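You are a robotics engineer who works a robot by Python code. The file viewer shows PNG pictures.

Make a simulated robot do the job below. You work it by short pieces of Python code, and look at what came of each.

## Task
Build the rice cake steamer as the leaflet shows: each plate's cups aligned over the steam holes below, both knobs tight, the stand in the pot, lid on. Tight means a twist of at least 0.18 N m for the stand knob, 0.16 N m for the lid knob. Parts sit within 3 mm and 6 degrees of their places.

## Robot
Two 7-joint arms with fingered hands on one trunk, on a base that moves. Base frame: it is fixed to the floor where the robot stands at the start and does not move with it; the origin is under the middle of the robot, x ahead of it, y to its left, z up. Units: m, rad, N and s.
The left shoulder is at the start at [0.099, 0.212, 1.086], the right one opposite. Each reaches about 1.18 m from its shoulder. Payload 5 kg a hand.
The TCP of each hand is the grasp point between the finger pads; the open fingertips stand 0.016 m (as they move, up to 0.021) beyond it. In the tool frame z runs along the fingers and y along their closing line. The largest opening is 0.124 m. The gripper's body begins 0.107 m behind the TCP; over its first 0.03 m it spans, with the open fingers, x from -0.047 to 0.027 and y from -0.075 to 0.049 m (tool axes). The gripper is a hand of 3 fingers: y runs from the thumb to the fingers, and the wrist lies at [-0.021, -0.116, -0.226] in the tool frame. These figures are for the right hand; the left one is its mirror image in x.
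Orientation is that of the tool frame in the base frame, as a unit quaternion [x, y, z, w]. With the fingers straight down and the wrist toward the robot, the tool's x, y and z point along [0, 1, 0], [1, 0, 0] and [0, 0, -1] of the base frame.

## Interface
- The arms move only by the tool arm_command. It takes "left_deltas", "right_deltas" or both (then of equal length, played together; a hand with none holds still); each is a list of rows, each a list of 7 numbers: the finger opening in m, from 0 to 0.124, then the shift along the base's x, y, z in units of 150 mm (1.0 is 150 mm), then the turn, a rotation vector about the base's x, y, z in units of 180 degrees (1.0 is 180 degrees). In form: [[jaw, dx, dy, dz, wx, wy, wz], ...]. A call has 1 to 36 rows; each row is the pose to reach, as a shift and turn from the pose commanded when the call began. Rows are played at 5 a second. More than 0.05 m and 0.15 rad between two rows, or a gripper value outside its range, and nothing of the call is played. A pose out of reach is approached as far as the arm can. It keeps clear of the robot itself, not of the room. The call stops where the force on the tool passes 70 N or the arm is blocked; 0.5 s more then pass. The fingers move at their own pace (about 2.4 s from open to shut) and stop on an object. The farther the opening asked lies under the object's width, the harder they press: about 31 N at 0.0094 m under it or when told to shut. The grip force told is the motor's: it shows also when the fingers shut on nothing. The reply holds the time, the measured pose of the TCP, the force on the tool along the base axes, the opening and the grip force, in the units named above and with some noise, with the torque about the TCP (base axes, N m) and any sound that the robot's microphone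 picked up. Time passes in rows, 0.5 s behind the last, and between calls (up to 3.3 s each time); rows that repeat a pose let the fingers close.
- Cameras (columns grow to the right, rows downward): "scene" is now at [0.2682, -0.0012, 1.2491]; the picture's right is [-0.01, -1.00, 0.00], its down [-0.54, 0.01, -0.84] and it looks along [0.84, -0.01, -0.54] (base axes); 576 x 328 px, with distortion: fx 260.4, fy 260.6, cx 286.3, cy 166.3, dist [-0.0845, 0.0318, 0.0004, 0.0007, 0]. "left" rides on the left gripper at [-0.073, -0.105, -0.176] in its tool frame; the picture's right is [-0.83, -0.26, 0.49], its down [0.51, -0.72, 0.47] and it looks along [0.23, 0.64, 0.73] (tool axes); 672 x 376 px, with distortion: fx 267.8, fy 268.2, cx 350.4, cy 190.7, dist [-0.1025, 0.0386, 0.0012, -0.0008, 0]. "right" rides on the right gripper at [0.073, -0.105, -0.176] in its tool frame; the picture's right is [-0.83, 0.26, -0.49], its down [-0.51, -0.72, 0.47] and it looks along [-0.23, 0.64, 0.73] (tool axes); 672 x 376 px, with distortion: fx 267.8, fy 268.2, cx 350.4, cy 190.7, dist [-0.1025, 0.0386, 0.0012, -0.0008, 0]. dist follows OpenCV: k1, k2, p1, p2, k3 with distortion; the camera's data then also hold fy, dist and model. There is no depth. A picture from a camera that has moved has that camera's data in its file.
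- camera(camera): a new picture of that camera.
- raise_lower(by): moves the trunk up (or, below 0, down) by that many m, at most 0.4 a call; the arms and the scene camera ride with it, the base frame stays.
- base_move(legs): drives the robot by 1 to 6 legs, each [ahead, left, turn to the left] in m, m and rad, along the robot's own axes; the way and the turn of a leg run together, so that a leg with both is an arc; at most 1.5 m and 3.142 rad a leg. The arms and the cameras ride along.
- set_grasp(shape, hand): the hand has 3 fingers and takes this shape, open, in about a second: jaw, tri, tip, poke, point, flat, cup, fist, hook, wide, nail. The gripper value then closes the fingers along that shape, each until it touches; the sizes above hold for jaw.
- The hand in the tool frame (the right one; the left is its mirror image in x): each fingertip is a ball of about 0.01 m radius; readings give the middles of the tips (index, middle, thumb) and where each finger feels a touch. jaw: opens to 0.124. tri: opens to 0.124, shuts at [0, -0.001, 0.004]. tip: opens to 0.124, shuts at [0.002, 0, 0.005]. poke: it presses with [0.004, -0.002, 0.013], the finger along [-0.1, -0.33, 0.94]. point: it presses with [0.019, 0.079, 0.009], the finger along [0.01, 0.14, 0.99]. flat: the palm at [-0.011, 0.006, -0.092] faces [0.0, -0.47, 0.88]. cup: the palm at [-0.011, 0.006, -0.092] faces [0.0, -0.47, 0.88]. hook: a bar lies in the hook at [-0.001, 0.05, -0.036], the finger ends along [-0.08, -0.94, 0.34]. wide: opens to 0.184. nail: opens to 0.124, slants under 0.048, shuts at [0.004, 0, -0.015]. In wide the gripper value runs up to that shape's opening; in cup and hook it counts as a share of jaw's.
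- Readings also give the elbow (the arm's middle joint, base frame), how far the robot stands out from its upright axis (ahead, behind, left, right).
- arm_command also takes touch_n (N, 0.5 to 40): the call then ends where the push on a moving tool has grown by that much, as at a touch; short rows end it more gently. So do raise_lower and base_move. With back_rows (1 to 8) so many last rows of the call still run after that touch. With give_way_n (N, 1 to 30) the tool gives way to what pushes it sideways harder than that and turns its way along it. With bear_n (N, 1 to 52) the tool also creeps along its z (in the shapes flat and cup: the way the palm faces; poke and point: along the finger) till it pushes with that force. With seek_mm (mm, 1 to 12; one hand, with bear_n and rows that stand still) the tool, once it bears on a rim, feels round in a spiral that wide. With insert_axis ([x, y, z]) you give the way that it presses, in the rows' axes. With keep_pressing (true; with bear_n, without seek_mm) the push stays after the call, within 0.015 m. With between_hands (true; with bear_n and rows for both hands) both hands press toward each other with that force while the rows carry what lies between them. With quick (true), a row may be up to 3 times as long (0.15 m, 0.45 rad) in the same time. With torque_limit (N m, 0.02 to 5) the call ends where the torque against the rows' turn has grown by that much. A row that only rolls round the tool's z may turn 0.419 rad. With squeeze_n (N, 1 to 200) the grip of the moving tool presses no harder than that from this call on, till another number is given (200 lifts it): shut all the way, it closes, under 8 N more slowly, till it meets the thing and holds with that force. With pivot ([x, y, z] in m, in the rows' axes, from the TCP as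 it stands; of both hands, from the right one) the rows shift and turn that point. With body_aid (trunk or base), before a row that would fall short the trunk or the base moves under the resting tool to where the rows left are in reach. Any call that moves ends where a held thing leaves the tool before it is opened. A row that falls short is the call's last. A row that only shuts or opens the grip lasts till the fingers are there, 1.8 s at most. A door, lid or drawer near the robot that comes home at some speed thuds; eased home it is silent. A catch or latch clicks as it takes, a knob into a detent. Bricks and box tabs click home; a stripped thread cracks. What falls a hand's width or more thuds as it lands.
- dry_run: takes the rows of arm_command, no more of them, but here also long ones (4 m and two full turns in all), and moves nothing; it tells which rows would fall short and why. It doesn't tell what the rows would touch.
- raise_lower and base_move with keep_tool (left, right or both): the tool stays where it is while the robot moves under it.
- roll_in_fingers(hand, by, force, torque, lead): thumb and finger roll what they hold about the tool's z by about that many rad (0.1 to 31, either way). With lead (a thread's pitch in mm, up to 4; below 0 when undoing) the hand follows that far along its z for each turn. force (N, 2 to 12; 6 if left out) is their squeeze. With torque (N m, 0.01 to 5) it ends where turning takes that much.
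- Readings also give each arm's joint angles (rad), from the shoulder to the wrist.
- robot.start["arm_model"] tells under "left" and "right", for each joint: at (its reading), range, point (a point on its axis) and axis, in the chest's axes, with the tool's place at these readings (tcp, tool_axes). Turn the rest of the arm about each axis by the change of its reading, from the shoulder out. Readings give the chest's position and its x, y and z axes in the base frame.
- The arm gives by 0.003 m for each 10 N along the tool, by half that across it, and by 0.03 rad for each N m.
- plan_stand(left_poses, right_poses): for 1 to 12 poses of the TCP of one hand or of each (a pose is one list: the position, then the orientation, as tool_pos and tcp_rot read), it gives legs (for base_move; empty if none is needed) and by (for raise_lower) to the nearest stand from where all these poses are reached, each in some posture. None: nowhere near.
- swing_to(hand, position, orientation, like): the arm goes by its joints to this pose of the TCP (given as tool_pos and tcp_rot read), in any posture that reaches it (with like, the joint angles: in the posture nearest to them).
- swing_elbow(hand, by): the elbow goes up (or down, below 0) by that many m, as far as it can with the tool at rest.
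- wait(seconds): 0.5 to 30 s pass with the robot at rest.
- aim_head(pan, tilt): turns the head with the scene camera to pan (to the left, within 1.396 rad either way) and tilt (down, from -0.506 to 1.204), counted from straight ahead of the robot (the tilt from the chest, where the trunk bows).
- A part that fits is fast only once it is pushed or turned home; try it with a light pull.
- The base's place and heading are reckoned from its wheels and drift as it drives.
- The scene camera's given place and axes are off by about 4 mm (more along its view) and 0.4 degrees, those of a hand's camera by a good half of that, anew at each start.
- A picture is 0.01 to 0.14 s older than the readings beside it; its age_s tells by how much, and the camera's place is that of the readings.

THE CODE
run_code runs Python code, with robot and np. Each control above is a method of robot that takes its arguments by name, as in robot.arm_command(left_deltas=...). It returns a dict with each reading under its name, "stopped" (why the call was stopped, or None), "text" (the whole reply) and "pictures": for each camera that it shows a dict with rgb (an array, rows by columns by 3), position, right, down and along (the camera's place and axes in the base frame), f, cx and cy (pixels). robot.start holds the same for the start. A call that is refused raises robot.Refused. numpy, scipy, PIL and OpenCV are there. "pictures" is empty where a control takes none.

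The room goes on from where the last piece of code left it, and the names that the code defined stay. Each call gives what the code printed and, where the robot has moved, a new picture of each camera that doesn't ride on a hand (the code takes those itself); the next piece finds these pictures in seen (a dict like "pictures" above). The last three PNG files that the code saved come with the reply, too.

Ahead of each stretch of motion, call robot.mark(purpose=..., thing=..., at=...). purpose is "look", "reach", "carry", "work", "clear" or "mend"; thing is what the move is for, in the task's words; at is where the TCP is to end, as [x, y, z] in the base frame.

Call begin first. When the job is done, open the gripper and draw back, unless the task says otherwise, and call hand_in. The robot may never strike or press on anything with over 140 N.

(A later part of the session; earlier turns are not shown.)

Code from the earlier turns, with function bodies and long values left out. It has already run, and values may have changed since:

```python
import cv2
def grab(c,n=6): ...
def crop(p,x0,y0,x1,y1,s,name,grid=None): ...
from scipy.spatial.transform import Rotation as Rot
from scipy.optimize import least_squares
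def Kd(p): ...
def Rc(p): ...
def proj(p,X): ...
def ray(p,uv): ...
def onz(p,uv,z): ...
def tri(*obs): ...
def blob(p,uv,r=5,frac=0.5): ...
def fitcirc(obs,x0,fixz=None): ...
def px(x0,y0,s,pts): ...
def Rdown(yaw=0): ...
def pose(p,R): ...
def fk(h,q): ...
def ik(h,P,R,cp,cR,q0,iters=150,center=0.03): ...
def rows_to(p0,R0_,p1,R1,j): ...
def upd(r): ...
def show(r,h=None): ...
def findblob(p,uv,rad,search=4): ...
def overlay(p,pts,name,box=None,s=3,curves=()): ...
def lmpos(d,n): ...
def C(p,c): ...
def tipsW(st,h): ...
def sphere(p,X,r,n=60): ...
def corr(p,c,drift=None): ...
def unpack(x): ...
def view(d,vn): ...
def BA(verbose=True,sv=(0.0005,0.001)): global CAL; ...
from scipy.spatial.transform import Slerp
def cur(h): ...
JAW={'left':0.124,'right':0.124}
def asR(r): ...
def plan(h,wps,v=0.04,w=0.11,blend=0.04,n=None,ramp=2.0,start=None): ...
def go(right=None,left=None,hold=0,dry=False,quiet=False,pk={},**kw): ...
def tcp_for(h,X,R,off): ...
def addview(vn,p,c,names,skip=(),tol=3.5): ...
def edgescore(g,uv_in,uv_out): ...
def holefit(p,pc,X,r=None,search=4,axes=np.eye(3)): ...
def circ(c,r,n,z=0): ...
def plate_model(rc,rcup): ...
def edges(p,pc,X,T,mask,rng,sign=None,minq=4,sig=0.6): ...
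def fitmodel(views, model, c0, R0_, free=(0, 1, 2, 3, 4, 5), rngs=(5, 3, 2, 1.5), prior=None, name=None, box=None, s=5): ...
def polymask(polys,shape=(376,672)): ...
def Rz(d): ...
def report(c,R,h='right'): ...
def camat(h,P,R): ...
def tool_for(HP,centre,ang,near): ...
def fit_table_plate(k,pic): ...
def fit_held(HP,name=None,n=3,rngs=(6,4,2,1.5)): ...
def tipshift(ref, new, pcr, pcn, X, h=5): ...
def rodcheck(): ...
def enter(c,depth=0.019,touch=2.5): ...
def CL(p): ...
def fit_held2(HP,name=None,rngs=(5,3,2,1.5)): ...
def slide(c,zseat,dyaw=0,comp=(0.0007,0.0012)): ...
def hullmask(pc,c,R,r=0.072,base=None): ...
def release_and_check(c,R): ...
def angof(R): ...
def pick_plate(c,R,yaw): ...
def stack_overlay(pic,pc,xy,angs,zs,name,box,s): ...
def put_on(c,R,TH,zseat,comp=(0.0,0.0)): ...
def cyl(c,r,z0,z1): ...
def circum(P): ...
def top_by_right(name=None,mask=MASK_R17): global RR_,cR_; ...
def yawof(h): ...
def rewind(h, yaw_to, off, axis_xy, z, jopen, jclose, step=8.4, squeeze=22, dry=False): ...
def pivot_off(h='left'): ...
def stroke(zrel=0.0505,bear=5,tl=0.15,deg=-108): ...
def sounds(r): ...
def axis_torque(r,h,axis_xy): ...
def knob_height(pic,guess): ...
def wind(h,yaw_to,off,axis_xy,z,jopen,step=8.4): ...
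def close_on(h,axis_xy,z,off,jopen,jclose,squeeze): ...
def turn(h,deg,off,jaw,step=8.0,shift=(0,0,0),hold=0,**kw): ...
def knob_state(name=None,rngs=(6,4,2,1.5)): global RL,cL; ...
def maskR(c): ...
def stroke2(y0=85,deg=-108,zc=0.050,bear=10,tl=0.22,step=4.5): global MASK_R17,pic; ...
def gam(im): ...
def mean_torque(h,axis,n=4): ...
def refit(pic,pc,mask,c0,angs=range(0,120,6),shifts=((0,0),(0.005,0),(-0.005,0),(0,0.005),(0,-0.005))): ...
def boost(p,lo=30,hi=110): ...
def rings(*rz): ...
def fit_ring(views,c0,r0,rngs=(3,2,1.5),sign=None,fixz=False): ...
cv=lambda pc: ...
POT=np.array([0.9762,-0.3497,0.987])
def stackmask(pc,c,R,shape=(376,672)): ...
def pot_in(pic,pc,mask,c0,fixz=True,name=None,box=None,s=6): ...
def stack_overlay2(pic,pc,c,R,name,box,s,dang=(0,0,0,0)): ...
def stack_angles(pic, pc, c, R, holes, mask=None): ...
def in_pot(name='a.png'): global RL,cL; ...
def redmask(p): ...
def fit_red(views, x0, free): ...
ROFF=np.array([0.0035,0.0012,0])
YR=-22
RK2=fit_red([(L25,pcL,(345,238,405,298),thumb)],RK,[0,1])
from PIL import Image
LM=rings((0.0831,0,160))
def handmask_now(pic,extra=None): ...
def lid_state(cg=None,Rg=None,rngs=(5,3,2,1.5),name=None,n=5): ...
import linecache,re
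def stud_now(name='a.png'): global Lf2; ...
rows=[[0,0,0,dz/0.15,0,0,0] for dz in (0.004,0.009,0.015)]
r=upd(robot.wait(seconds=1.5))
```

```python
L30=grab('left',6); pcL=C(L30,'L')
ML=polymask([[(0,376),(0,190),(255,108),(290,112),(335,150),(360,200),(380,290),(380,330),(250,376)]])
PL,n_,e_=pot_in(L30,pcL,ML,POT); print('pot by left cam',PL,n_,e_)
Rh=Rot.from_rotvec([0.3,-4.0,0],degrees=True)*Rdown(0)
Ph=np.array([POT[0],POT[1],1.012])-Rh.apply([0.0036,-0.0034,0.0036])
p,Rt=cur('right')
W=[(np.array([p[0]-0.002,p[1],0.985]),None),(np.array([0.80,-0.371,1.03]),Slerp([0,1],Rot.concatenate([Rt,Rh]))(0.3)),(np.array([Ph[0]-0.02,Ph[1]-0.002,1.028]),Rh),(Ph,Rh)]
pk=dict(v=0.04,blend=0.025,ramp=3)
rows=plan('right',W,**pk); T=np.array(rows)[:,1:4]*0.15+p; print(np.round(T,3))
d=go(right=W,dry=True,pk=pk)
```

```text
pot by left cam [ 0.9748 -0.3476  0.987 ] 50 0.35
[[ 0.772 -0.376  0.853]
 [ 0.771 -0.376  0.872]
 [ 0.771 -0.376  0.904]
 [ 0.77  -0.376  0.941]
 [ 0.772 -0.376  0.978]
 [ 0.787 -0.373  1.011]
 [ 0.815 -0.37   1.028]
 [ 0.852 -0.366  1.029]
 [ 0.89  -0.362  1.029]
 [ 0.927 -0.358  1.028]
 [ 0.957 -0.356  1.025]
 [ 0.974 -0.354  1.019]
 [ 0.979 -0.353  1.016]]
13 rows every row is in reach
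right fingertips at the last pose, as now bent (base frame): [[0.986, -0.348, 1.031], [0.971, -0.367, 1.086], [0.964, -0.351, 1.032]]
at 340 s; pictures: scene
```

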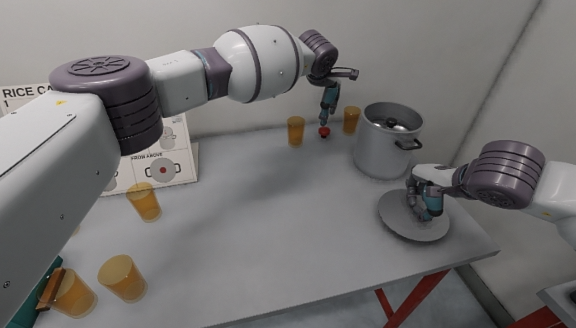

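```python
r=go(right=W,pk=pk)
R31,c,R,LIDT=lid_state(rngs=(8,5,3,2,1.5),name='f0.png')
L31=grab('left',5); S31=grab('scene',6)
Image.fromarray(L31['rgb']).resize((1344,752),Image.LANCZOS).save('l.png')
Image.fromarray(R31['rgb']).resize((1344,752),Image.LANCZOS).save('r.png')
```

```text
t 343.2 stopped None
right [0.9769, -0.3531, 1.0155] rpy [ 0.3 -3.9  0.1] F [-0.5, 0.0, -1.3] T [-0.04, 0.0, -0.01] w 0.0015 g 6.3 
   q [1.791, 0.93, -1.014, 1.772, -2.182, 1.354, -2.412] el [0.5157, -0.6372, 1.0986] tips [[0.007, 0.0077, -0.0147], [-0.0125, -0.0022, -0.0713], [0.0019, -0.013, -0.0172]]
  >> right_touch: [[0.0052, 0.0008, -0.0149], -, [0.0045, -0.0048, -0.0159]]
  >> right joints allow a turn about the tool's z of: [5.585, -0.349]
lid [ 0.9753 -0.3494  1.013 ] normal tilt deg [-0.9 -1.4] (np.int64(94), 0.06) in tool [ 0.0037 -0.0018  0.0024] [-1.1  3. ]
at 343 s; pictures: scene, f0.png, l.png, r.png
```

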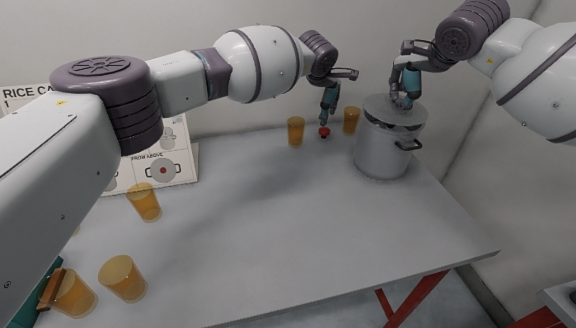

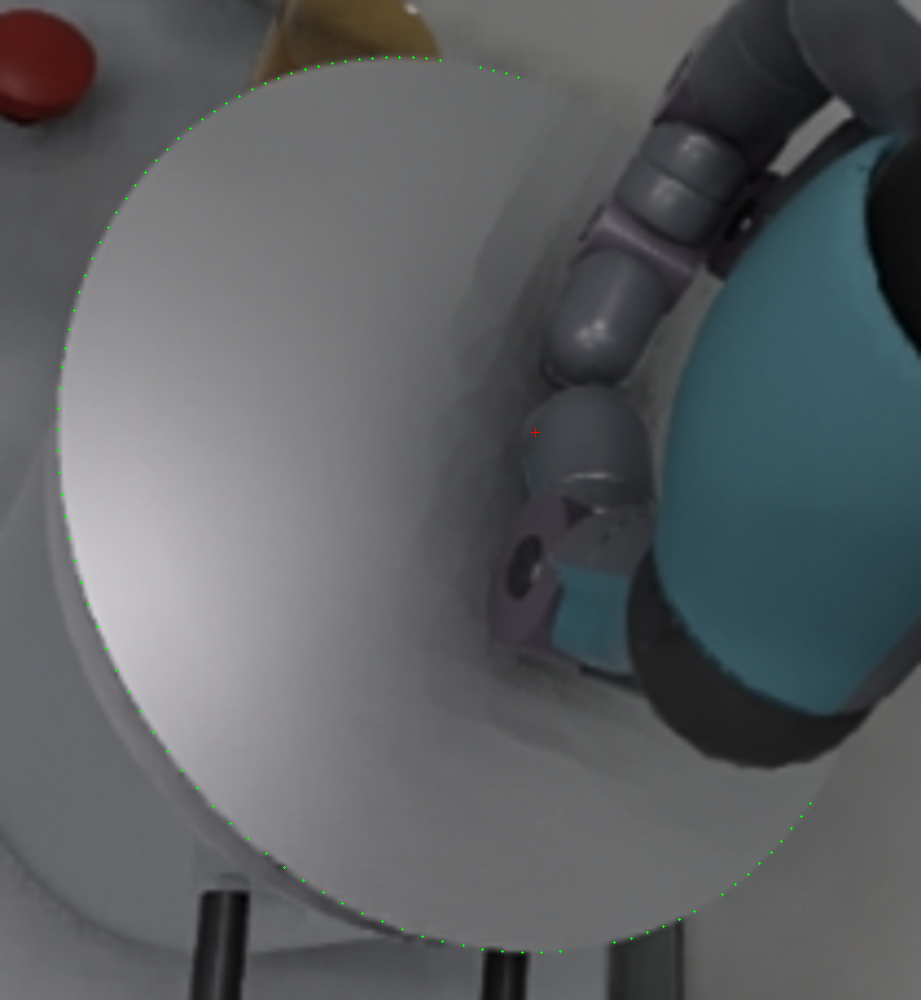

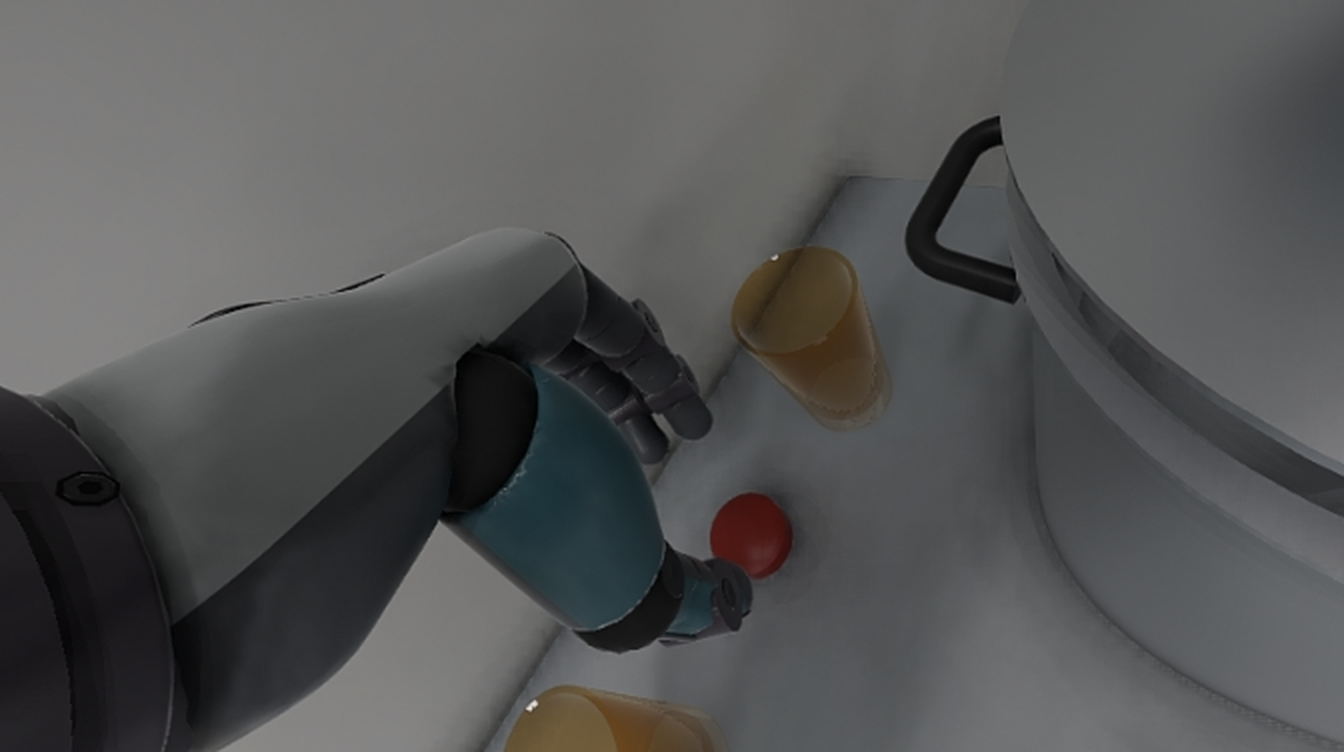

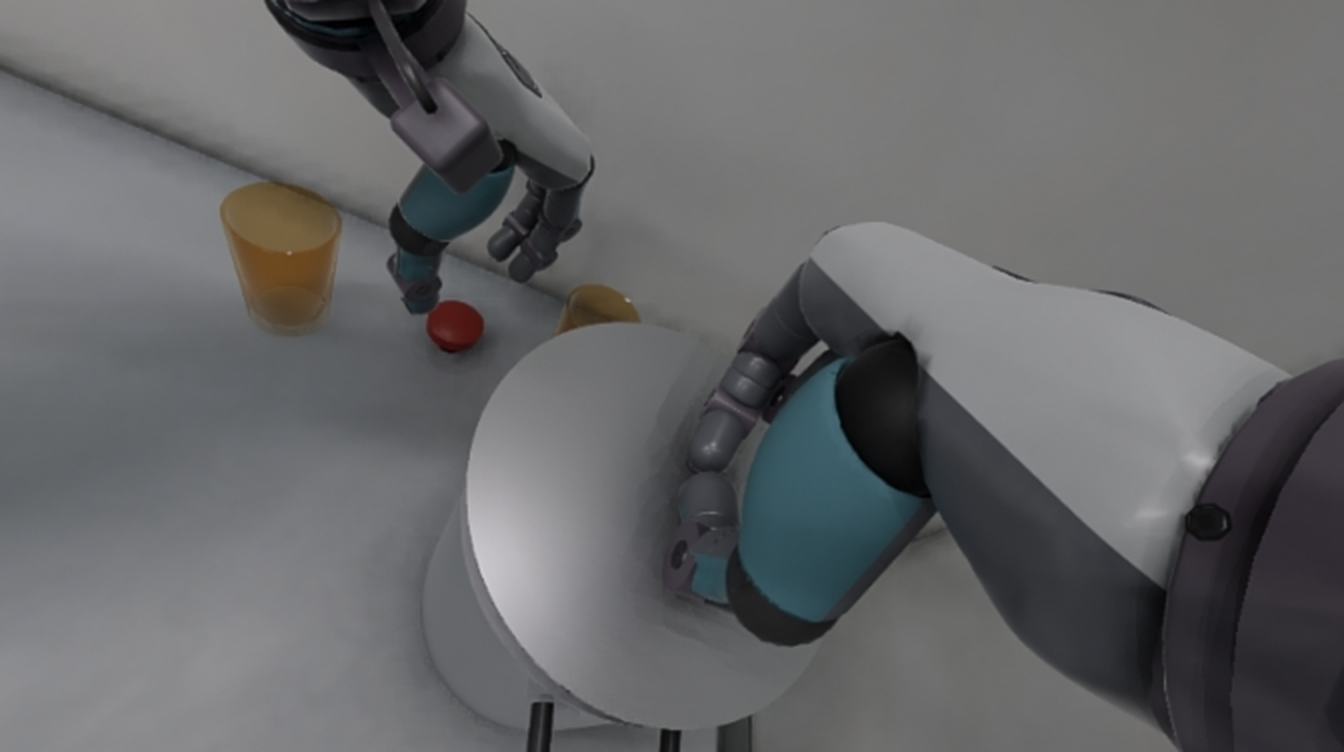

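```python
cL_,RL_=c,R
PM=rings((0.0758,0,200),(0.0833,0,200))
pcL0=C(L30,'L'); pcL=C(L31,'L')
MLb=polymask([[(0,376),(0,0),(495,0),(495,376)]])
cp,_,q1=fitmodel([(L30,pcL0,MLb)],PM,[0.975,-0.348,0.987],Rot.identity(),free=(0,1,2),rngs=(4,3,2,1.5),name='a.png'); print('left cam pot',cp,q1)
for free in ((0,1),(0,1,2)):
    cl,_,q2=fitmodel([(L31,pcL,MLb)],LM,[0.975,-0.348,cp[2]+0.026],RL_,free=free,rngs=(10,6,3,2,1.5),name='b.png'); print('left cam lid',cl,q2,'lid-pot mm',np.round((cl-cp)*1000,1))
pcR=C(R31,'R')
Mr=1-polymask([[(222,250),(234,250),(236,280),(250,310),(275,338),(295,352),(290,362),(262,345),(240,318),(226,285)]])
cpr,_,q3=fitmodel([(R31,pcR,Mr)],rings((0.0833,0,300)),POT,Rot.identity(),free=(0,1),rngs=(2,1.5,1),name='c.png',box=(205,220,325,376),s=6); print('right cam pot',cpr,q3,'lid-pot',np.round((cL_-cpr)*1000,1))
```

```text
left cam pot [ 0.9769 -0.3506  0.9831] (np.int64(98), 0.33)
left cam lid [ 0.9739 -0.3488  1.0091] (np.int64(21), 0.14) lid-pot mm [-3.   1.8 26. ]
left cam lid [ 0.9736 -0.3483  1.0099] (np.int64(21), 0.09) lid-pot mm [-3.3  2.3 26.7]
right cam pot [ 0.97   -0.3718  0.987 ] (np.int64(1), 0.0) lid-pot [ 5.2 22.4 26. ]
at 343 s; pictures: a.png, b.png, c.png
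```

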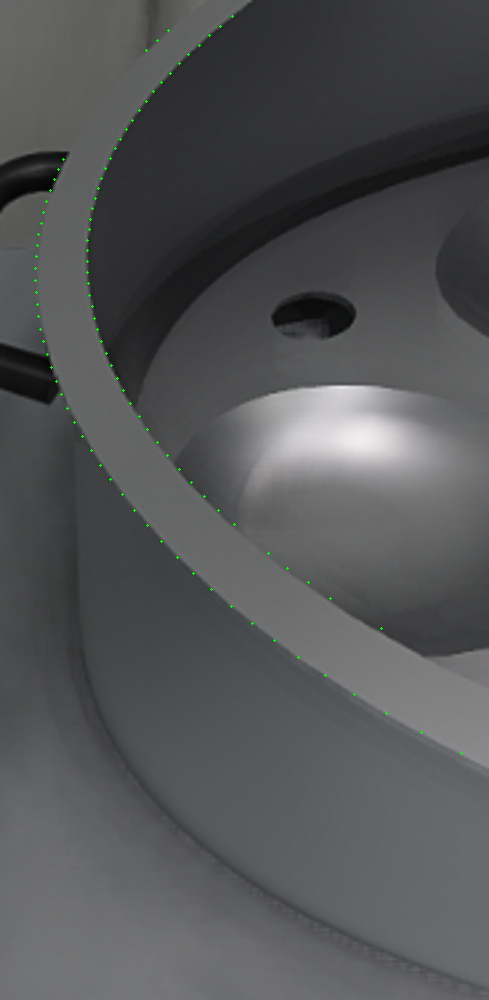

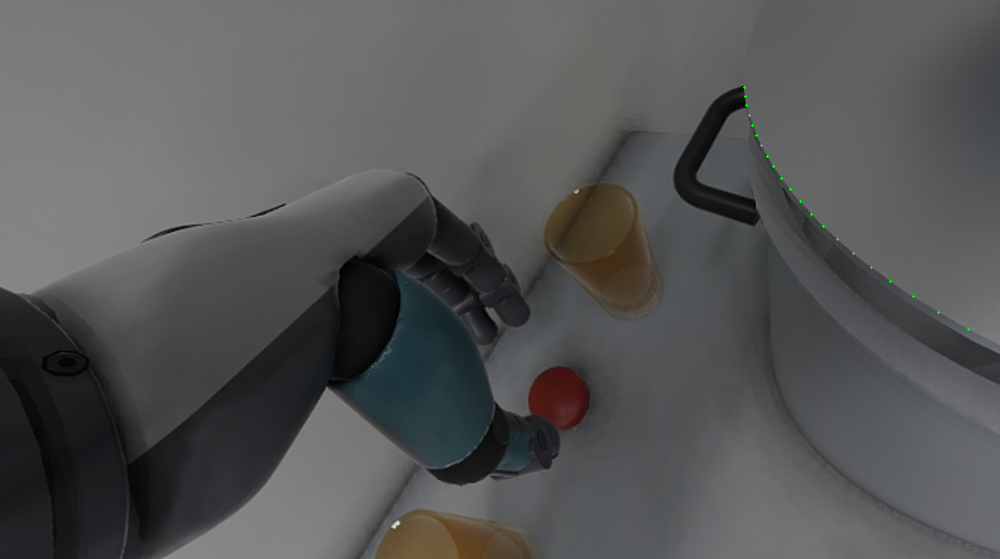

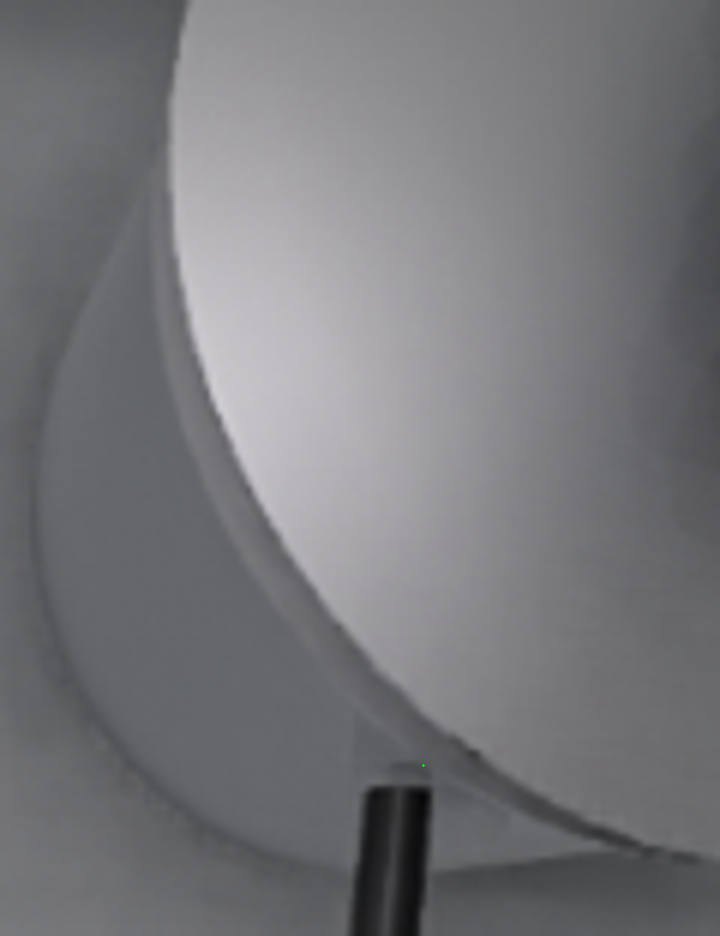

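```python
R31b=grab('right',12); pcR=C(R31b,'R')
P_,T_=circ((0,0),0.0833,400)
x=np.array(POT,float)
for rng in (2.0,1.5,1.2):
    uv0=proj(pcR,x+P_); sel=(uv0[:,0]<290)&(uv0[:,1]>268)&(uv0[:,0]>225)
    uv,nr,ok,q=edges(R31b,pcR,x+P_,T_,None,rng,None,minq=1.2,sig=0.7)
    # keep clear of the lid's own edge
    lidp=proj(pcR,cL_+RL_.apply(circ((0,0),0.0831,600)[0])); dl=np.min(np.linalg.norm(uv0[:,None]-lidp[None],axis=2),1)
    inside=np.array([cv2.pointPolygonTest(lidp.astype(np.float32),(float(a),float(b)),False)>0 for a,b in uv0])
    ok=ok&sel&(dl>3.0)&~inside
    rr=least_squares(lambda y:((proj(pcR,np.r_[y,x[2]]+P_[ok])-uv[ok])*nr[ok]).sum(1),x[:2],x_scale=1e-3,loss='cauchy',f_scale=0.4); x[:2]=rr.x
    print(rng,ok.sum(),x,np.round(np.median(np.abs(rr.fun)),2),'lid-pot',np.round((cL_-x)*1000,1))
overlay(R31b,[],'c.png',(205,220,325,376),6,[uv[ok],proj(pcR,x+P_[::4])])
# left cam with free radii
for z in (0.983,0.985,0.987):
    a,n_,e_=fit_ring([(L30,pcL0,MLb)],[0.9769,-0.3506+(z-0.983)*0.6,z],0.0833,rngs=(3,2,1.5),fixz=True)
    cpo,_,q1=fitmodel([(L30,pcL0,MLb)],rings((0.0833,0,300)),[0.9769,-0.3506+(z-0.983)*0.6,z],Rot.identity(),free=(0,1),rngs=(3,2,1.5))
    cl,_,q2=fitmodel([(L31,pcL,MLb)],rings((0.0831,0,300)),[0.9739,-0.3488+(z-0.983)*0.6,z+0.026],RL_,free=(0,1),rngs=(6,3,2,1.5))
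    print(z,a,e_,'| outer only',cpo,q1,'lid-pot',np.round((cl-cpo)*1000,1),q2)
S31=grab('scene',14); pcS=C(S31,'S')
overlay(S31,[],'s.png',(350,80,440,150),11,[proj(pcS,POT+P_[::6]),proj(pcS,cL_+RL_.apply(P_[::6]))])
```

```text
2.0 11 [ 0.9758 -0.3546  0.987 ] 0.34 lid-pot [-0.6  5.2 26. ]
1.5 32 [ 0.9766 -0.3528  0.987 ] 0.29 lid-pot [-1.4  3.4 26. ]
1.2 45 [ 0.977 -0.352  0.987] 0.24 lid-pot [-1.7  2.6 26. ]
0.983 [ 0.9761 -0.3511  0.983   0.0838] 0.08 | outer only [ 0.9764 -0.3506  0.983 ] (np.int64(70), 0.12) lid-pot [-2.5  1.8 26. ] (np.int64(40), 0.15)
0.985 [ 0.9764 -0.3485  0.985   0.0821] 0.08 | outer only [ 0.9757 -0.3496  0.985 ] (np.int64(67), 0.18) lid-pot [-2.6  2.1 26. ] (np.int64(39), 0.16)
0.987 [ 0.9749 -0.3507  0.987   0.0853] 0.2 | outer only [ 0.9759 -0.3489  0.987 ] (np.int64(29), 0.11) lid-pot [-3.6  2.8 26. ] (np.int64(38), 0.27)
at 343 s; pictures: c.png, s.png
```

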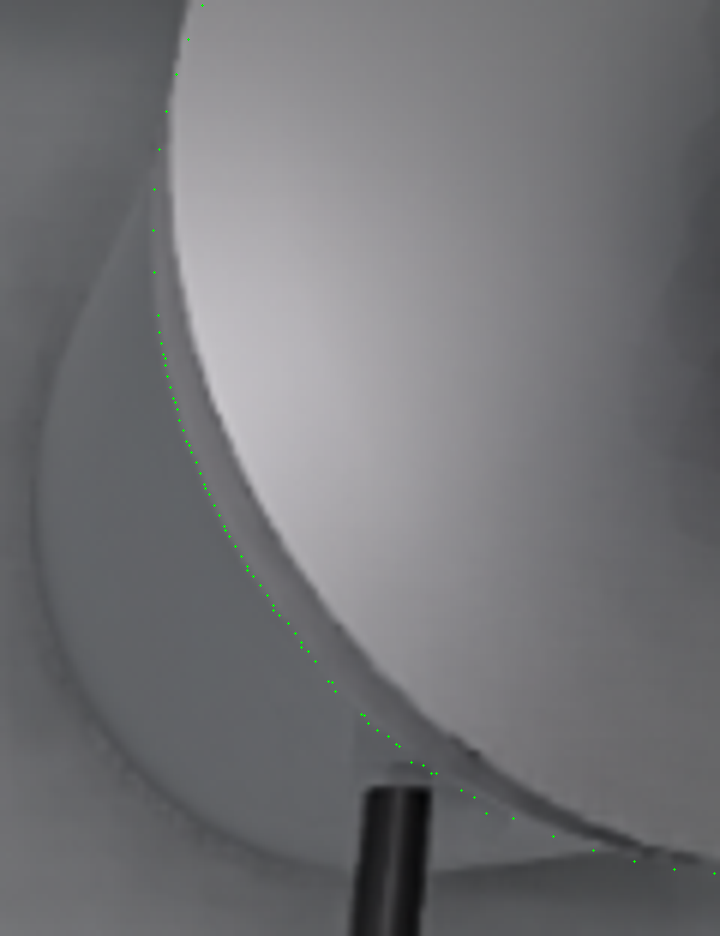

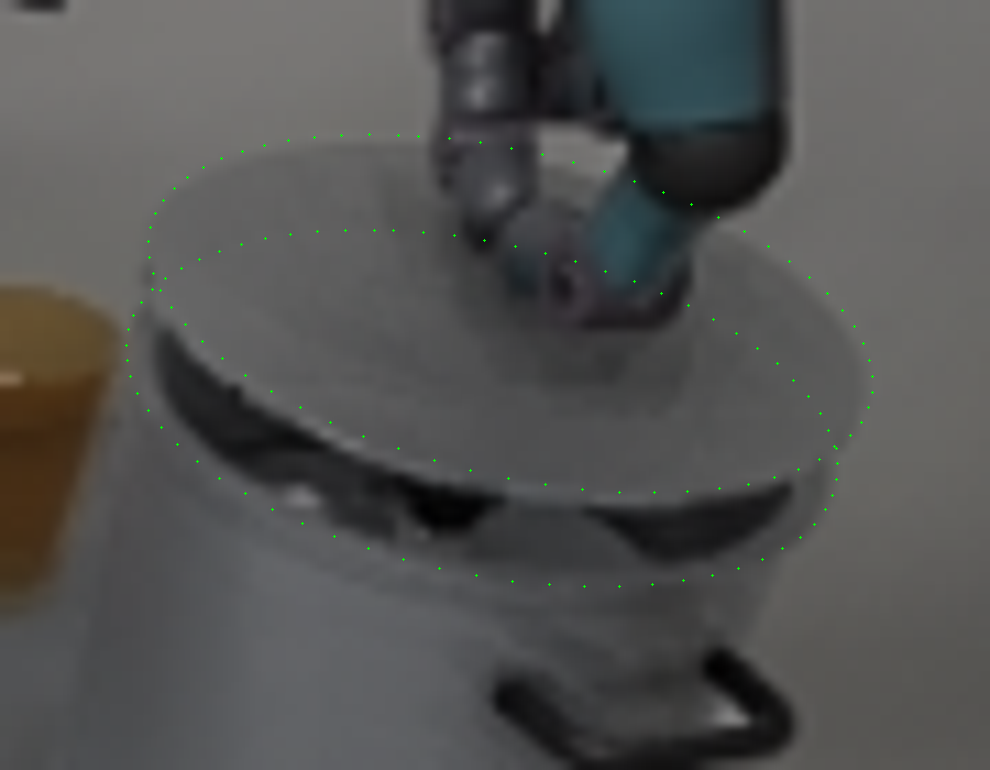

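```python
p,Rt=cur('right')
rows=[[0,f*0.0022/0.15,-f*0.0022/0.15,-z/0.15,0,f*0.7/180,0] for f,z in ((0.5,0.005),(1,0.011),(1,0.013))]
r=upd(robot.arm_command(right_deltas=rows)); show(r,'right')
CPL=np.array([0.9762,-0.3503,0.9837])
def lid_vs_pot(name='b.png'):
    global LIDT,cL_,RL_
    pic,cL_,RL_,LIDT=lid_state(rngs=(5,3,2,1.5),n=6)
    Lp=grab('left',6); pc=C(Lp,'L')
    cl,_,q2=fitmodel([(Lp,pc,MLb)],rings((0.0831,0,300)),cL_+[-0.0014,0.001,-0.0033],RL_,free=(0,1),rngs=(4,3,2,1.5),name=name,box=(440,0,672,300),s=3); print('left cam lid-pot',np.round((cl-CPL)*1000,1),q2)
    print('right cam lid-pot',np.round((cL_-[0.977,-0.3515,0.987])*1000,1))
    return pic,Lp
R32,L32=lid_vs_pot()
```

```text
t 344.2 stopped None
right [0.9816, -0.357, 1.0022] rpy [ 0.2 -3.5  0.2] F [-0.6, -0.1, -2.2] T [-0.03, 0.01, 0.0] w 0.0009 g 6.2 
   q [1.775, 0.93, -1.019, 1.761, -2.19, 1.335, -2.416] el [0.5142, -0.6389, 1.0922] tips [[0.007, 0.0077, -0.0147], [-0.0125, -0.0022, -0.0713], [0.0038, -0.0129, -0.0161]]
  >> right_touch: [[0.0063, 0.0016, -0.0152], -, [0.0037, -0.0039, -0.0159]]
  >> right joints allow a turn about the tool's z of: [5.585, -0.349]
lid [ 0.978  -0.3511  0.9987] normal tilt deg [-1.9 -0.9] (np.int64(103), 0.07) in tool [ 0.0059 -0.0038  0.0033] [-0.6  1.6]
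left cam lid-pot [ 0.6  0.  11.7] (np.int64(40), 0.33)
right cam lid-pot [ 1.   0.4 11.7]
at 344 s; pictures: scene, b.png
```

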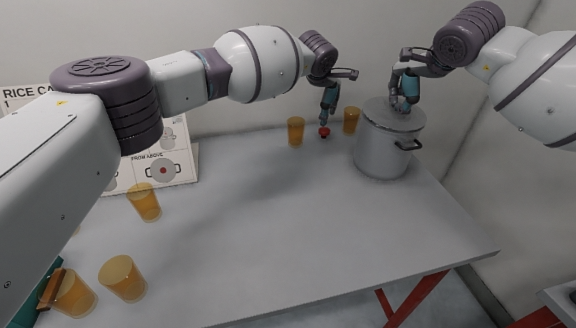

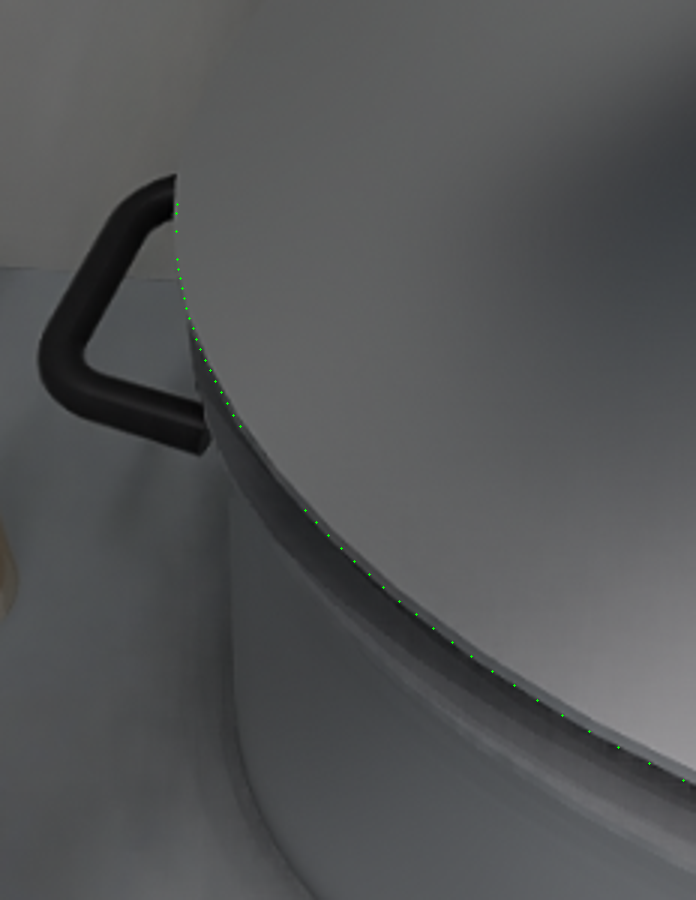

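```python
rows=[[0,-0.0006/0.15*min(1,z/0.004),0,-z/0.15,0,0,0] for z in (0.003,0.006,0.008,0.010,0.012,0.014)]
r=upd(robot.arm_command(right_deltas=rows,touch_n=3.0)); show(r,'right')
R33,L33=lid_vs_pot()
```

```text
t 346.1 stopped stopped in row 6 (right hand): the force on the tool changed by as much as was asked; the commanded pose now lies on the row's line, as far along as the tool got
right [0.9801, -0.3561, 0.9909] rpy [ 0.2 -3.6  0.2] F [0.6, -0.5, -1.2] T [0.01, 0.02, 0.01] w 0.0009 g 6.3 
   q [1.761, 0.932, -1.023, 1.765, -2.199, 1.321, -2.41] el [0.5136, -0.6389, 1.0892] tips [[0.007, 0.0077, -0.0147], [-0.0125, -0.0022, -0.0713], [0.0038, -0.0129, -0.0161]]
  >> right_touch: [[0.0064, 0.0007, -0.0156], -, [0.004, -0.0039, -0.0154]]
  >> right joints allow a turn about the tool's z of: [5.585, -0.349]
  >> stopped in row 6 (right hand): the force on the tool changed by as much as was asked; the commanded pose now lies on the row's line, as far along as the tool got
lid [ 0.9774 -0.3523  0.9886] normal tilt deg [ 0.2 -0.3] (np.int64(103), 0.1) in tool [ 0.0038 -0.0028  0.0021] [-0.1  3.8]
left cam lid-pot [ 0.7 -0.9  1.6] (np.int64(61), 0.15)
right cam lid-pot [ 0.4 -0.8  1.6]
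at 346 s; pictures: scene, b.png
```

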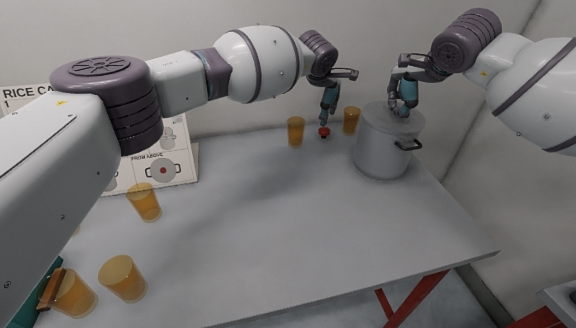

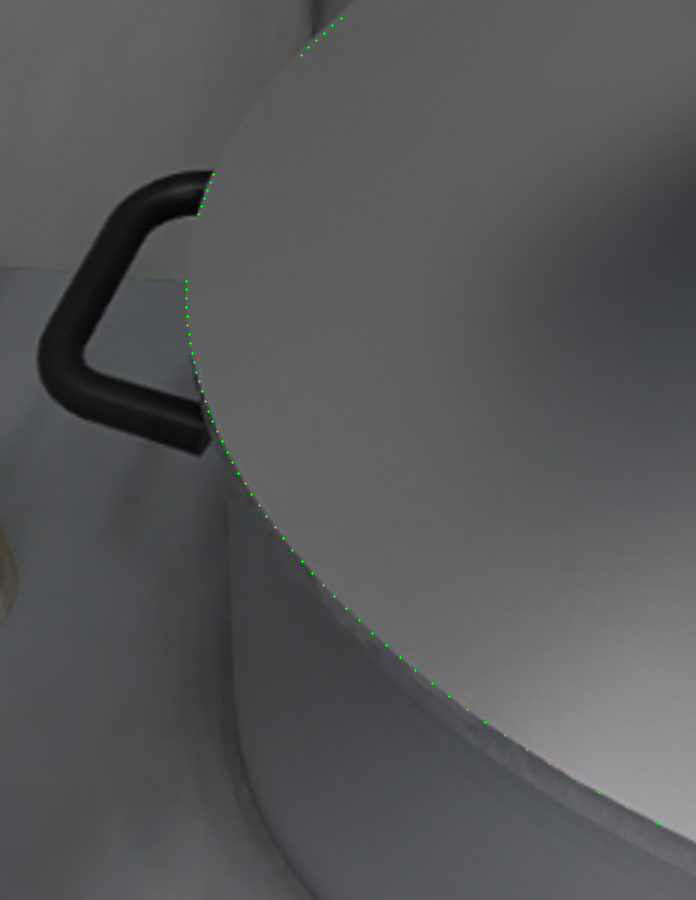

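```python
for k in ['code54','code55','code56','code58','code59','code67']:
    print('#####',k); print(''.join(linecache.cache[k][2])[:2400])
im=Image.new('RGB',(1500,500))
im.paste(gam(crop(R33,195,120,255,180,500/60,'c.png')),(0,0)); im.paste(gam(crop(L33,345,238,405,298,500/60,'c.png')),(500,0)); im.paste(gam(crop(S31,309,117,339,147,500/30,'c.png')),(1000,0)); im.save('c.png')
```

```text
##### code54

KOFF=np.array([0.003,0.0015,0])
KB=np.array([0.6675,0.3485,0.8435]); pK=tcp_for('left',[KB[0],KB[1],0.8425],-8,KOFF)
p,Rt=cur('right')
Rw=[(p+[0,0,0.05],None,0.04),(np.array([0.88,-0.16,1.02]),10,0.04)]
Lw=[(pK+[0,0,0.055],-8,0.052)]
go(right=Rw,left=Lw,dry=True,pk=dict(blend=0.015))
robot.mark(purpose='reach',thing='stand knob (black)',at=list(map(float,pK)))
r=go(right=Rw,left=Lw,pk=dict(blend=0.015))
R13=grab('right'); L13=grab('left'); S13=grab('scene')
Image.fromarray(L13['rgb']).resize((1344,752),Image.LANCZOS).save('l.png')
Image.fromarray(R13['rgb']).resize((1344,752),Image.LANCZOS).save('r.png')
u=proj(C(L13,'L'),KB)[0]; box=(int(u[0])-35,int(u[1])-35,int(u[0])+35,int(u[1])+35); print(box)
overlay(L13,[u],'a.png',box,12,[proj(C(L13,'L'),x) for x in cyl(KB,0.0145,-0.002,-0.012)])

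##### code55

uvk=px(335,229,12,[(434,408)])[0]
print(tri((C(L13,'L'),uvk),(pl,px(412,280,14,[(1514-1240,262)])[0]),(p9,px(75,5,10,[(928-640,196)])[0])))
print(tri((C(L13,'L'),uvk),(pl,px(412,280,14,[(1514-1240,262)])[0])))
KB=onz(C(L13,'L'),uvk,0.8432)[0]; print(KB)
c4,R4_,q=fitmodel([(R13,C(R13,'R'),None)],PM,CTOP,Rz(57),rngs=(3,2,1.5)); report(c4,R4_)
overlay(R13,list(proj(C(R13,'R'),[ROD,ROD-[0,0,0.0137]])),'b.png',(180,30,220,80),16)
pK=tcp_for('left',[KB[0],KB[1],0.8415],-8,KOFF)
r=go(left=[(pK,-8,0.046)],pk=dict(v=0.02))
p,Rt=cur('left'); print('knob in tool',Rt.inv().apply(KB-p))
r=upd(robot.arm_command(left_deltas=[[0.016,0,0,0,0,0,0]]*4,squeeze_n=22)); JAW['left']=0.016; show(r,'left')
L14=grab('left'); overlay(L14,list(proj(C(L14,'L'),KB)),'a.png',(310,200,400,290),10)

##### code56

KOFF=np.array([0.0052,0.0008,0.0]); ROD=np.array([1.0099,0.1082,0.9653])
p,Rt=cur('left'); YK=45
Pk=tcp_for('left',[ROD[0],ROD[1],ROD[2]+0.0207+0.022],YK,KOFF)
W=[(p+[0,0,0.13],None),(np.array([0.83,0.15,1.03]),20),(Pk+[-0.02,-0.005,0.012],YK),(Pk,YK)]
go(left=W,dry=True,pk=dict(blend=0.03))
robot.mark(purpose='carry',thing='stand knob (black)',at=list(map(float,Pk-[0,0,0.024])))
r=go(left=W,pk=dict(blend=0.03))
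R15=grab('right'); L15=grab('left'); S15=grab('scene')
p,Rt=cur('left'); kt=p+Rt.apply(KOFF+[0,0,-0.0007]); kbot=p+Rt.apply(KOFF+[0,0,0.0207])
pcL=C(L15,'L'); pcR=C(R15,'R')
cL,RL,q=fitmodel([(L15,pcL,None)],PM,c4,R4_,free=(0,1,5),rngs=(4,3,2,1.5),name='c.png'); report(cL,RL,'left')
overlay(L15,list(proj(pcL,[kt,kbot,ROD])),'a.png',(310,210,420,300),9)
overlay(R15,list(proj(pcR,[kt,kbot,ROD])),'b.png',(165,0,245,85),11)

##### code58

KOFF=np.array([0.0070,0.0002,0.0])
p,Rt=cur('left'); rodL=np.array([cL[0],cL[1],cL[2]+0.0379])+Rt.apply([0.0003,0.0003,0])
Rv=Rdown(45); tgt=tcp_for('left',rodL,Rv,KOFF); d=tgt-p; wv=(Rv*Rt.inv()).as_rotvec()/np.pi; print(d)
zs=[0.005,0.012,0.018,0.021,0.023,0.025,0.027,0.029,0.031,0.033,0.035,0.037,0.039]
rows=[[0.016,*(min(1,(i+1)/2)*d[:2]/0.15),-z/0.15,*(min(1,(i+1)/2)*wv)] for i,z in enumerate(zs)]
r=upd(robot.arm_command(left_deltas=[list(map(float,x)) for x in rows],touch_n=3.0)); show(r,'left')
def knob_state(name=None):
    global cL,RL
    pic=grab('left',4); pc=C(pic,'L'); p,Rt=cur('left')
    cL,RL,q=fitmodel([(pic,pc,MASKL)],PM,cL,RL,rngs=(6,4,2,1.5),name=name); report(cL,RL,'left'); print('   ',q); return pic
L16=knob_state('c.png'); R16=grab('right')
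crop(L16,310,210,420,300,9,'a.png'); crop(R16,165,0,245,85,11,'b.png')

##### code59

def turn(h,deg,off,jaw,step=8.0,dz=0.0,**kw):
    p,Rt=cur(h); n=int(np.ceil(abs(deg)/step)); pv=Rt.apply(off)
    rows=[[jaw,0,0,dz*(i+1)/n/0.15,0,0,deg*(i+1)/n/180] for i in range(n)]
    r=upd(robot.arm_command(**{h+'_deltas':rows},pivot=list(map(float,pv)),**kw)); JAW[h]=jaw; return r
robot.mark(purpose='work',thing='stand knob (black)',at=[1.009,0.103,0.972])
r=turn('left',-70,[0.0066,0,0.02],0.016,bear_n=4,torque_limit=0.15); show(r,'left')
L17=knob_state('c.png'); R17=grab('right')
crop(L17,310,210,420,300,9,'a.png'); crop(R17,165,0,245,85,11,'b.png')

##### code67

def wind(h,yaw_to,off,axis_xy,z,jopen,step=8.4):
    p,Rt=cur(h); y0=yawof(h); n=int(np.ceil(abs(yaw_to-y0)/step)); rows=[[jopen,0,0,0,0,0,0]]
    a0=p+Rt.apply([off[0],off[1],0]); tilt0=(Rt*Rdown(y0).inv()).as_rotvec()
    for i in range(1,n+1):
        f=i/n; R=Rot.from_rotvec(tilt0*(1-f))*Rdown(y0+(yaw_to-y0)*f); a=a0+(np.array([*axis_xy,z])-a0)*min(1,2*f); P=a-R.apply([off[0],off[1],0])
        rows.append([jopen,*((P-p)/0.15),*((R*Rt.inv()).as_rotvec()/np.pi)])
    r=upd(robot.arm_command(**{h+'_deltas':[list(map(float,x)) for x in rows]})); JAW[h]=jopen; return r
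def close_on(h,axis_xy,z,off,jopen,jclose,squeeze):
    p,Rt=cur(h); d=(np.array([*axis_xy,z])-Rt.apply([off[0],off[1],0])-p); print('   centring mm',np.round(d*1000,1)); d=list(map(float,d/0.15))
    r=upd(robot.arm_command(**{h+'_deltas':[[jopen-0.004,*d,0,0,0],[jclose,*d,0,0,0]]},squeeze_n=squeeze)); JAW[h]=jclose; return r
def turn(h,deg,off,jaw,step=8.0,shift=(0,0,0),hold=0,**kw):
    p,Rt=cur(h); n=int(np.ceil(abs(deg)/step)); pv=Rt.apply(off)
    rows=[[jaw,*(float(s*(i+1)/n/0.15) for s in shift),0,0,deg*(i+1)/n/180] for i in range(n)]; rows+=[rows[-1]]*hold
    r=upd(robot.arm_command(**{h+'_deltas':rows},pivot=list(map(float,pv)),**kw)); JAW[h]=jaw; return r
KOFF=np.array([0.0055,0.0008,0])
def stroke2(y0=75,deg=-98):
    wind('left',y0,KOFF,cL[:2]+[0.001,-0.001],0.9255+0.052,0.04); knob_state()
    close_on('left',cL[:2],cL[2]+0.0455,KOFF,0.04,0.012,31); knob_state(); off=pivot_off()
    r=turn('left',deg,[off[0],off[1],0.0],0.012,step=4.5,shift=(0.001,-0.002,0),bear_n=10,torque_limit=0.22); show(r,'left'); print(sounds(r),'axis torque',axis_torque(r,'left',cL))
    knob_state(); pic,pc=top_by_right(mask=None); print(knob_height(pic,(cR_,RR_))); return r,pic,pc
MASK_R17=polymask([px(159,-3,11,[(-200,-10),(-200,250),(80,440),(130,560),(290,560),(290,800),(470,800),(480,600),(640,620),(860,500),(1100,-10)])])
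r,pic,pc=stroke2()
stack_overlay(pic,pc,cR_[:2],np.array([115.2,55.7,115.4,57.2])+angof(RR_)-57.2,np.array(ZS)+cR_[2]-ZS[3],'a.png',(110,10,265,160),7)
at 346 s; pictures: c.png
```

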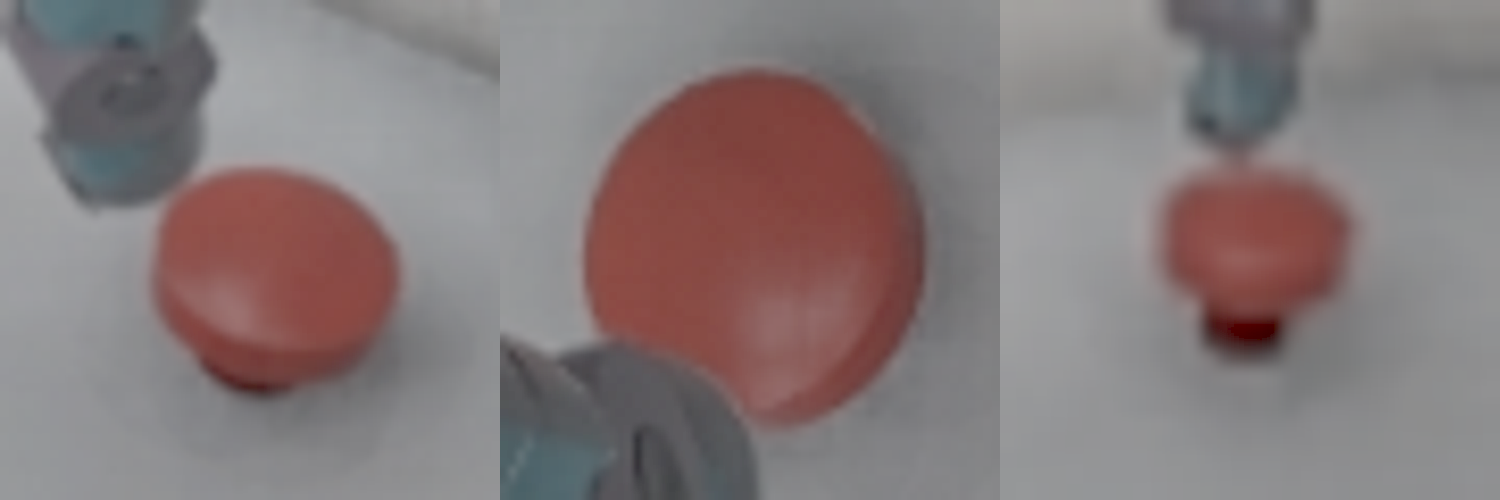

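```python
LIDP=np.array([0.9774,-0.3523,0.9886])
def simcam(h,P,R):
    s=1 if h=='right' else -1
    pc=dict(C(R33,'R') if h=='right' else C(L33,'L')); p,Rt=cur(h); Rr=R*Rt.inv()
    pc['position']=P+Rr.apply(np.array(pc['position'])-p)
    for k in ('right','down','along'): pc[k]=Rr.apply(pc[k])
    return pc
p,Rt=cur('right')
for P,yaw,pit in (((0.80,-0.45,0.97),15,-15),((0.80,-0.47,0.99),25,-20),((0.81,-0.46,0.99),10,-20),((0.80,-0.44,1.0),5,-20)):
    P=np.array(P); R=Rz(yaw)*Rot.from_rotvec([0,pit,0],degrees=True)*Rdown(0); pc=simcam('right',P,R)
    wr=P+R.apply([-0.021,-0.116,-0.226]); 
    dmin=[]
    for yl in (-45,0,40,60):
        Pl=LIDP+[0,0,0.04]; wl=Pl+Rdown(yl).apply([0.021,-0.116,-0.226]); cl=Pl+Rdown(yl).apply([-0.073,-0.105,-0.176]); el=np.array([0.5,0.0,1.2])
        seg=np.vstack([np.linspace(wl,el,20),cl,Pl]); dmin.append(min(np.linalg.norm(seg-x,axis=1).min() for x in (wr,pc['position'],P)))
    print(P,yaw,pit,'cam',np.round(pc['position'],3),'wrist',np.round(wr,3),'knob px',np.round(proj(pc,[LIDP+[0,0,0.025],LIDP+[0,-0.083,0],LIDP+[0,0.083,0]])).tolist(),np.round(dmin,2))
    go(right=[(p+[0,0,0.035],None,0.02),(np.array([0.88,-0.41,1.04]),Slerp([0,1],Rot.concatenate([Rt,R]))(0.5),0.03),(P,R,0.04)],dry=True,pk=dict(blend=0.02))
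```

```text
[ 0.8  -0.45  0.97] 15 -15 cam [ 0.638 -0.42   1.116] wrist [ 0.641 -0.514  1.158] knob px [[355.0, 95.0], [393.0, 150.0], [298.0, 72.0]] [0.21 0.21 0.21 0.21]
9 rows every row is in reach
right fingertips at the last pose, as now bent (base frame): [[0.802, -0.442, 0.987], [0.784, -0.468, 1.039], [0.783, -0.451, 0.983]]
[ 0.8  -0.47  0.99] 25 -20 cam [ 0.624 -0.474  1.123] wrist [ 0.64  -0.568  1.163] knob px [[351.0, 121.0], [384.0, 173.0], [303.0, 100.0]] [0.22 0.22 0.22 0.22]
9 rows every row is in reach
right fingertips at the last pose, as now bent (base frame): [[0.799, -0.462, 1.008], [0.782, -0.492, 1.057], [0.783, -0.474, 1.001]]
[ 0.81 -0.46  0.99] 10 -20 cam [ 0.639 -0.418  1.123] wrist [ 0.63  -0.513  1.163] knob px [[321.0, 108.0], [361.0, 160.0], [261.0, 86.0]] [0.2 0.2 0.2 0.2]
9 rows every row is in reach
right fingertips at the last pose, as now bent (base frame): [[0.811, -0.452, 1.008], [0.787, -0.477, 1.057], [0.792, -0.46, 1.001]]
[ 0.8  -0.44  1.  ] 5 -20 cam [ 0.634 -0.383  1.133] wrist [ 0.616 -0.477  1.173] knob px [[320.0, 116.0], [361.0, 165.0], [259.0, 95.0]] [0.2  0.2  0.19 0.19]
9 rows every row is in reach
right fingertips at the last pose, as now bent (base frame): [[0.802, -0.432, 1.018], [0.775, -0.455, 1.067], [0.782, -0.438, 1.011]]
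at 346 s; pictures: scene
```

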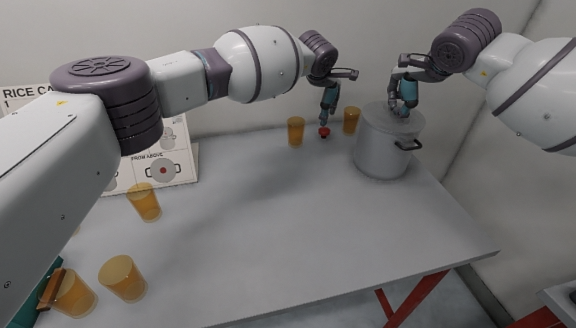

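```python
PRV=np.array([0.81,-0.46,0.99]); RRV=Rz(10)*Rot.from_rotvec([0,-20,0],degrees=True)*Rdown(0)
robot.mark(purpose='clear',thing='lid',at=list(map(float,PRV)))
r=upd(robot.arm_command(right_deltas=[[0.018,0,0,0.0005/0.15,0,0,0]])); JAW['right']=0.018; print(r['right_gripper_width'],r['right_force'],r.get('right_touch'))
p,Rt=cur('right')
Rw=[(p+[0,0,0.04],None,0.02),(np.array([0.88,-0.41,1.045]),Slerp([0,1],Rot.concatenate([Rt,RRV]))(0.5),0.035),(PRV,RRV,0.05)]
pR=tcp_for('left',[RK2[0],RK2[1],0.8500],YR,ROFF)
robot.mark(purpose='reach',thing='lid knob (red)',at=list(map(float,pR)))
r=go(right=Rw,left=[(pR,YR,0.053)],pk=dict(v=0.032,blend=0.015,ramp=3))
L34=grab('left'); R34=grab('right'); S34=grab('scene')
Image.fromarray(L34['rgb']).resize((1344,752),Image.LANCZOS).save('l.png')
Image.fromarray(R34['rgb']).resize((1344,752),Image.LANCZOS).save('r.png')
pcL=C(L34,'L'); c=np.array([RK2[0],RK2[1],0])
gam(overlay(L34,[],'a.png',(300,190,400,290),10,[proj(pcL,c+circ((0,0),RK2[2],48,z)[0]) for z in RK2[3:5]])).save('a.png')
```

```text
0.0186 [0.2, 0.1, 0.1] None
t 350.4 stopped None
left [1.1111, -0.199, 0.8512] rpy [  0.1   0.1 -21.8] F [0.0, 0.5, 0.1] T [-0.03, -0.05, -0.02] w 0.053 g 0.0 
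   q [2.03, 0.126, -1.658, 0.972, -1.953, 0.887, -2.51] el [0.7007, 0.17, 1.1325] tips [[-0.009, 0.036, 0.0049], [0.0152, 0.0374, 0.0049], [0.0003, -0.0384, 0.0045]]
right [0.812, -0.4597, 0.9913] rpy [  0.5 -19.7   9.6] F [0.2, -1.2, 0.1] T [-0.03, 0.02, 0.0] w 0.0495 g 0.0 
   q [1.47, 1.552, -0.953, 2.208, -2.211, 0.716, -2.374] el [0.2594, -0.7527, 1.1747] tips [[0.003, 0.0347, -0.0129], [-0.0127, -0.0053, -0.0569], [0.0029, -0.0353, -0.0147]]
  >> left joints allow a turn about the tool's z of: [0.175, -1.222]
  >> right joints allow a turn about the tool's z of: [5.76, -0.175]
at 350 s; pictures: scene, l.png, r.png, a.png
```

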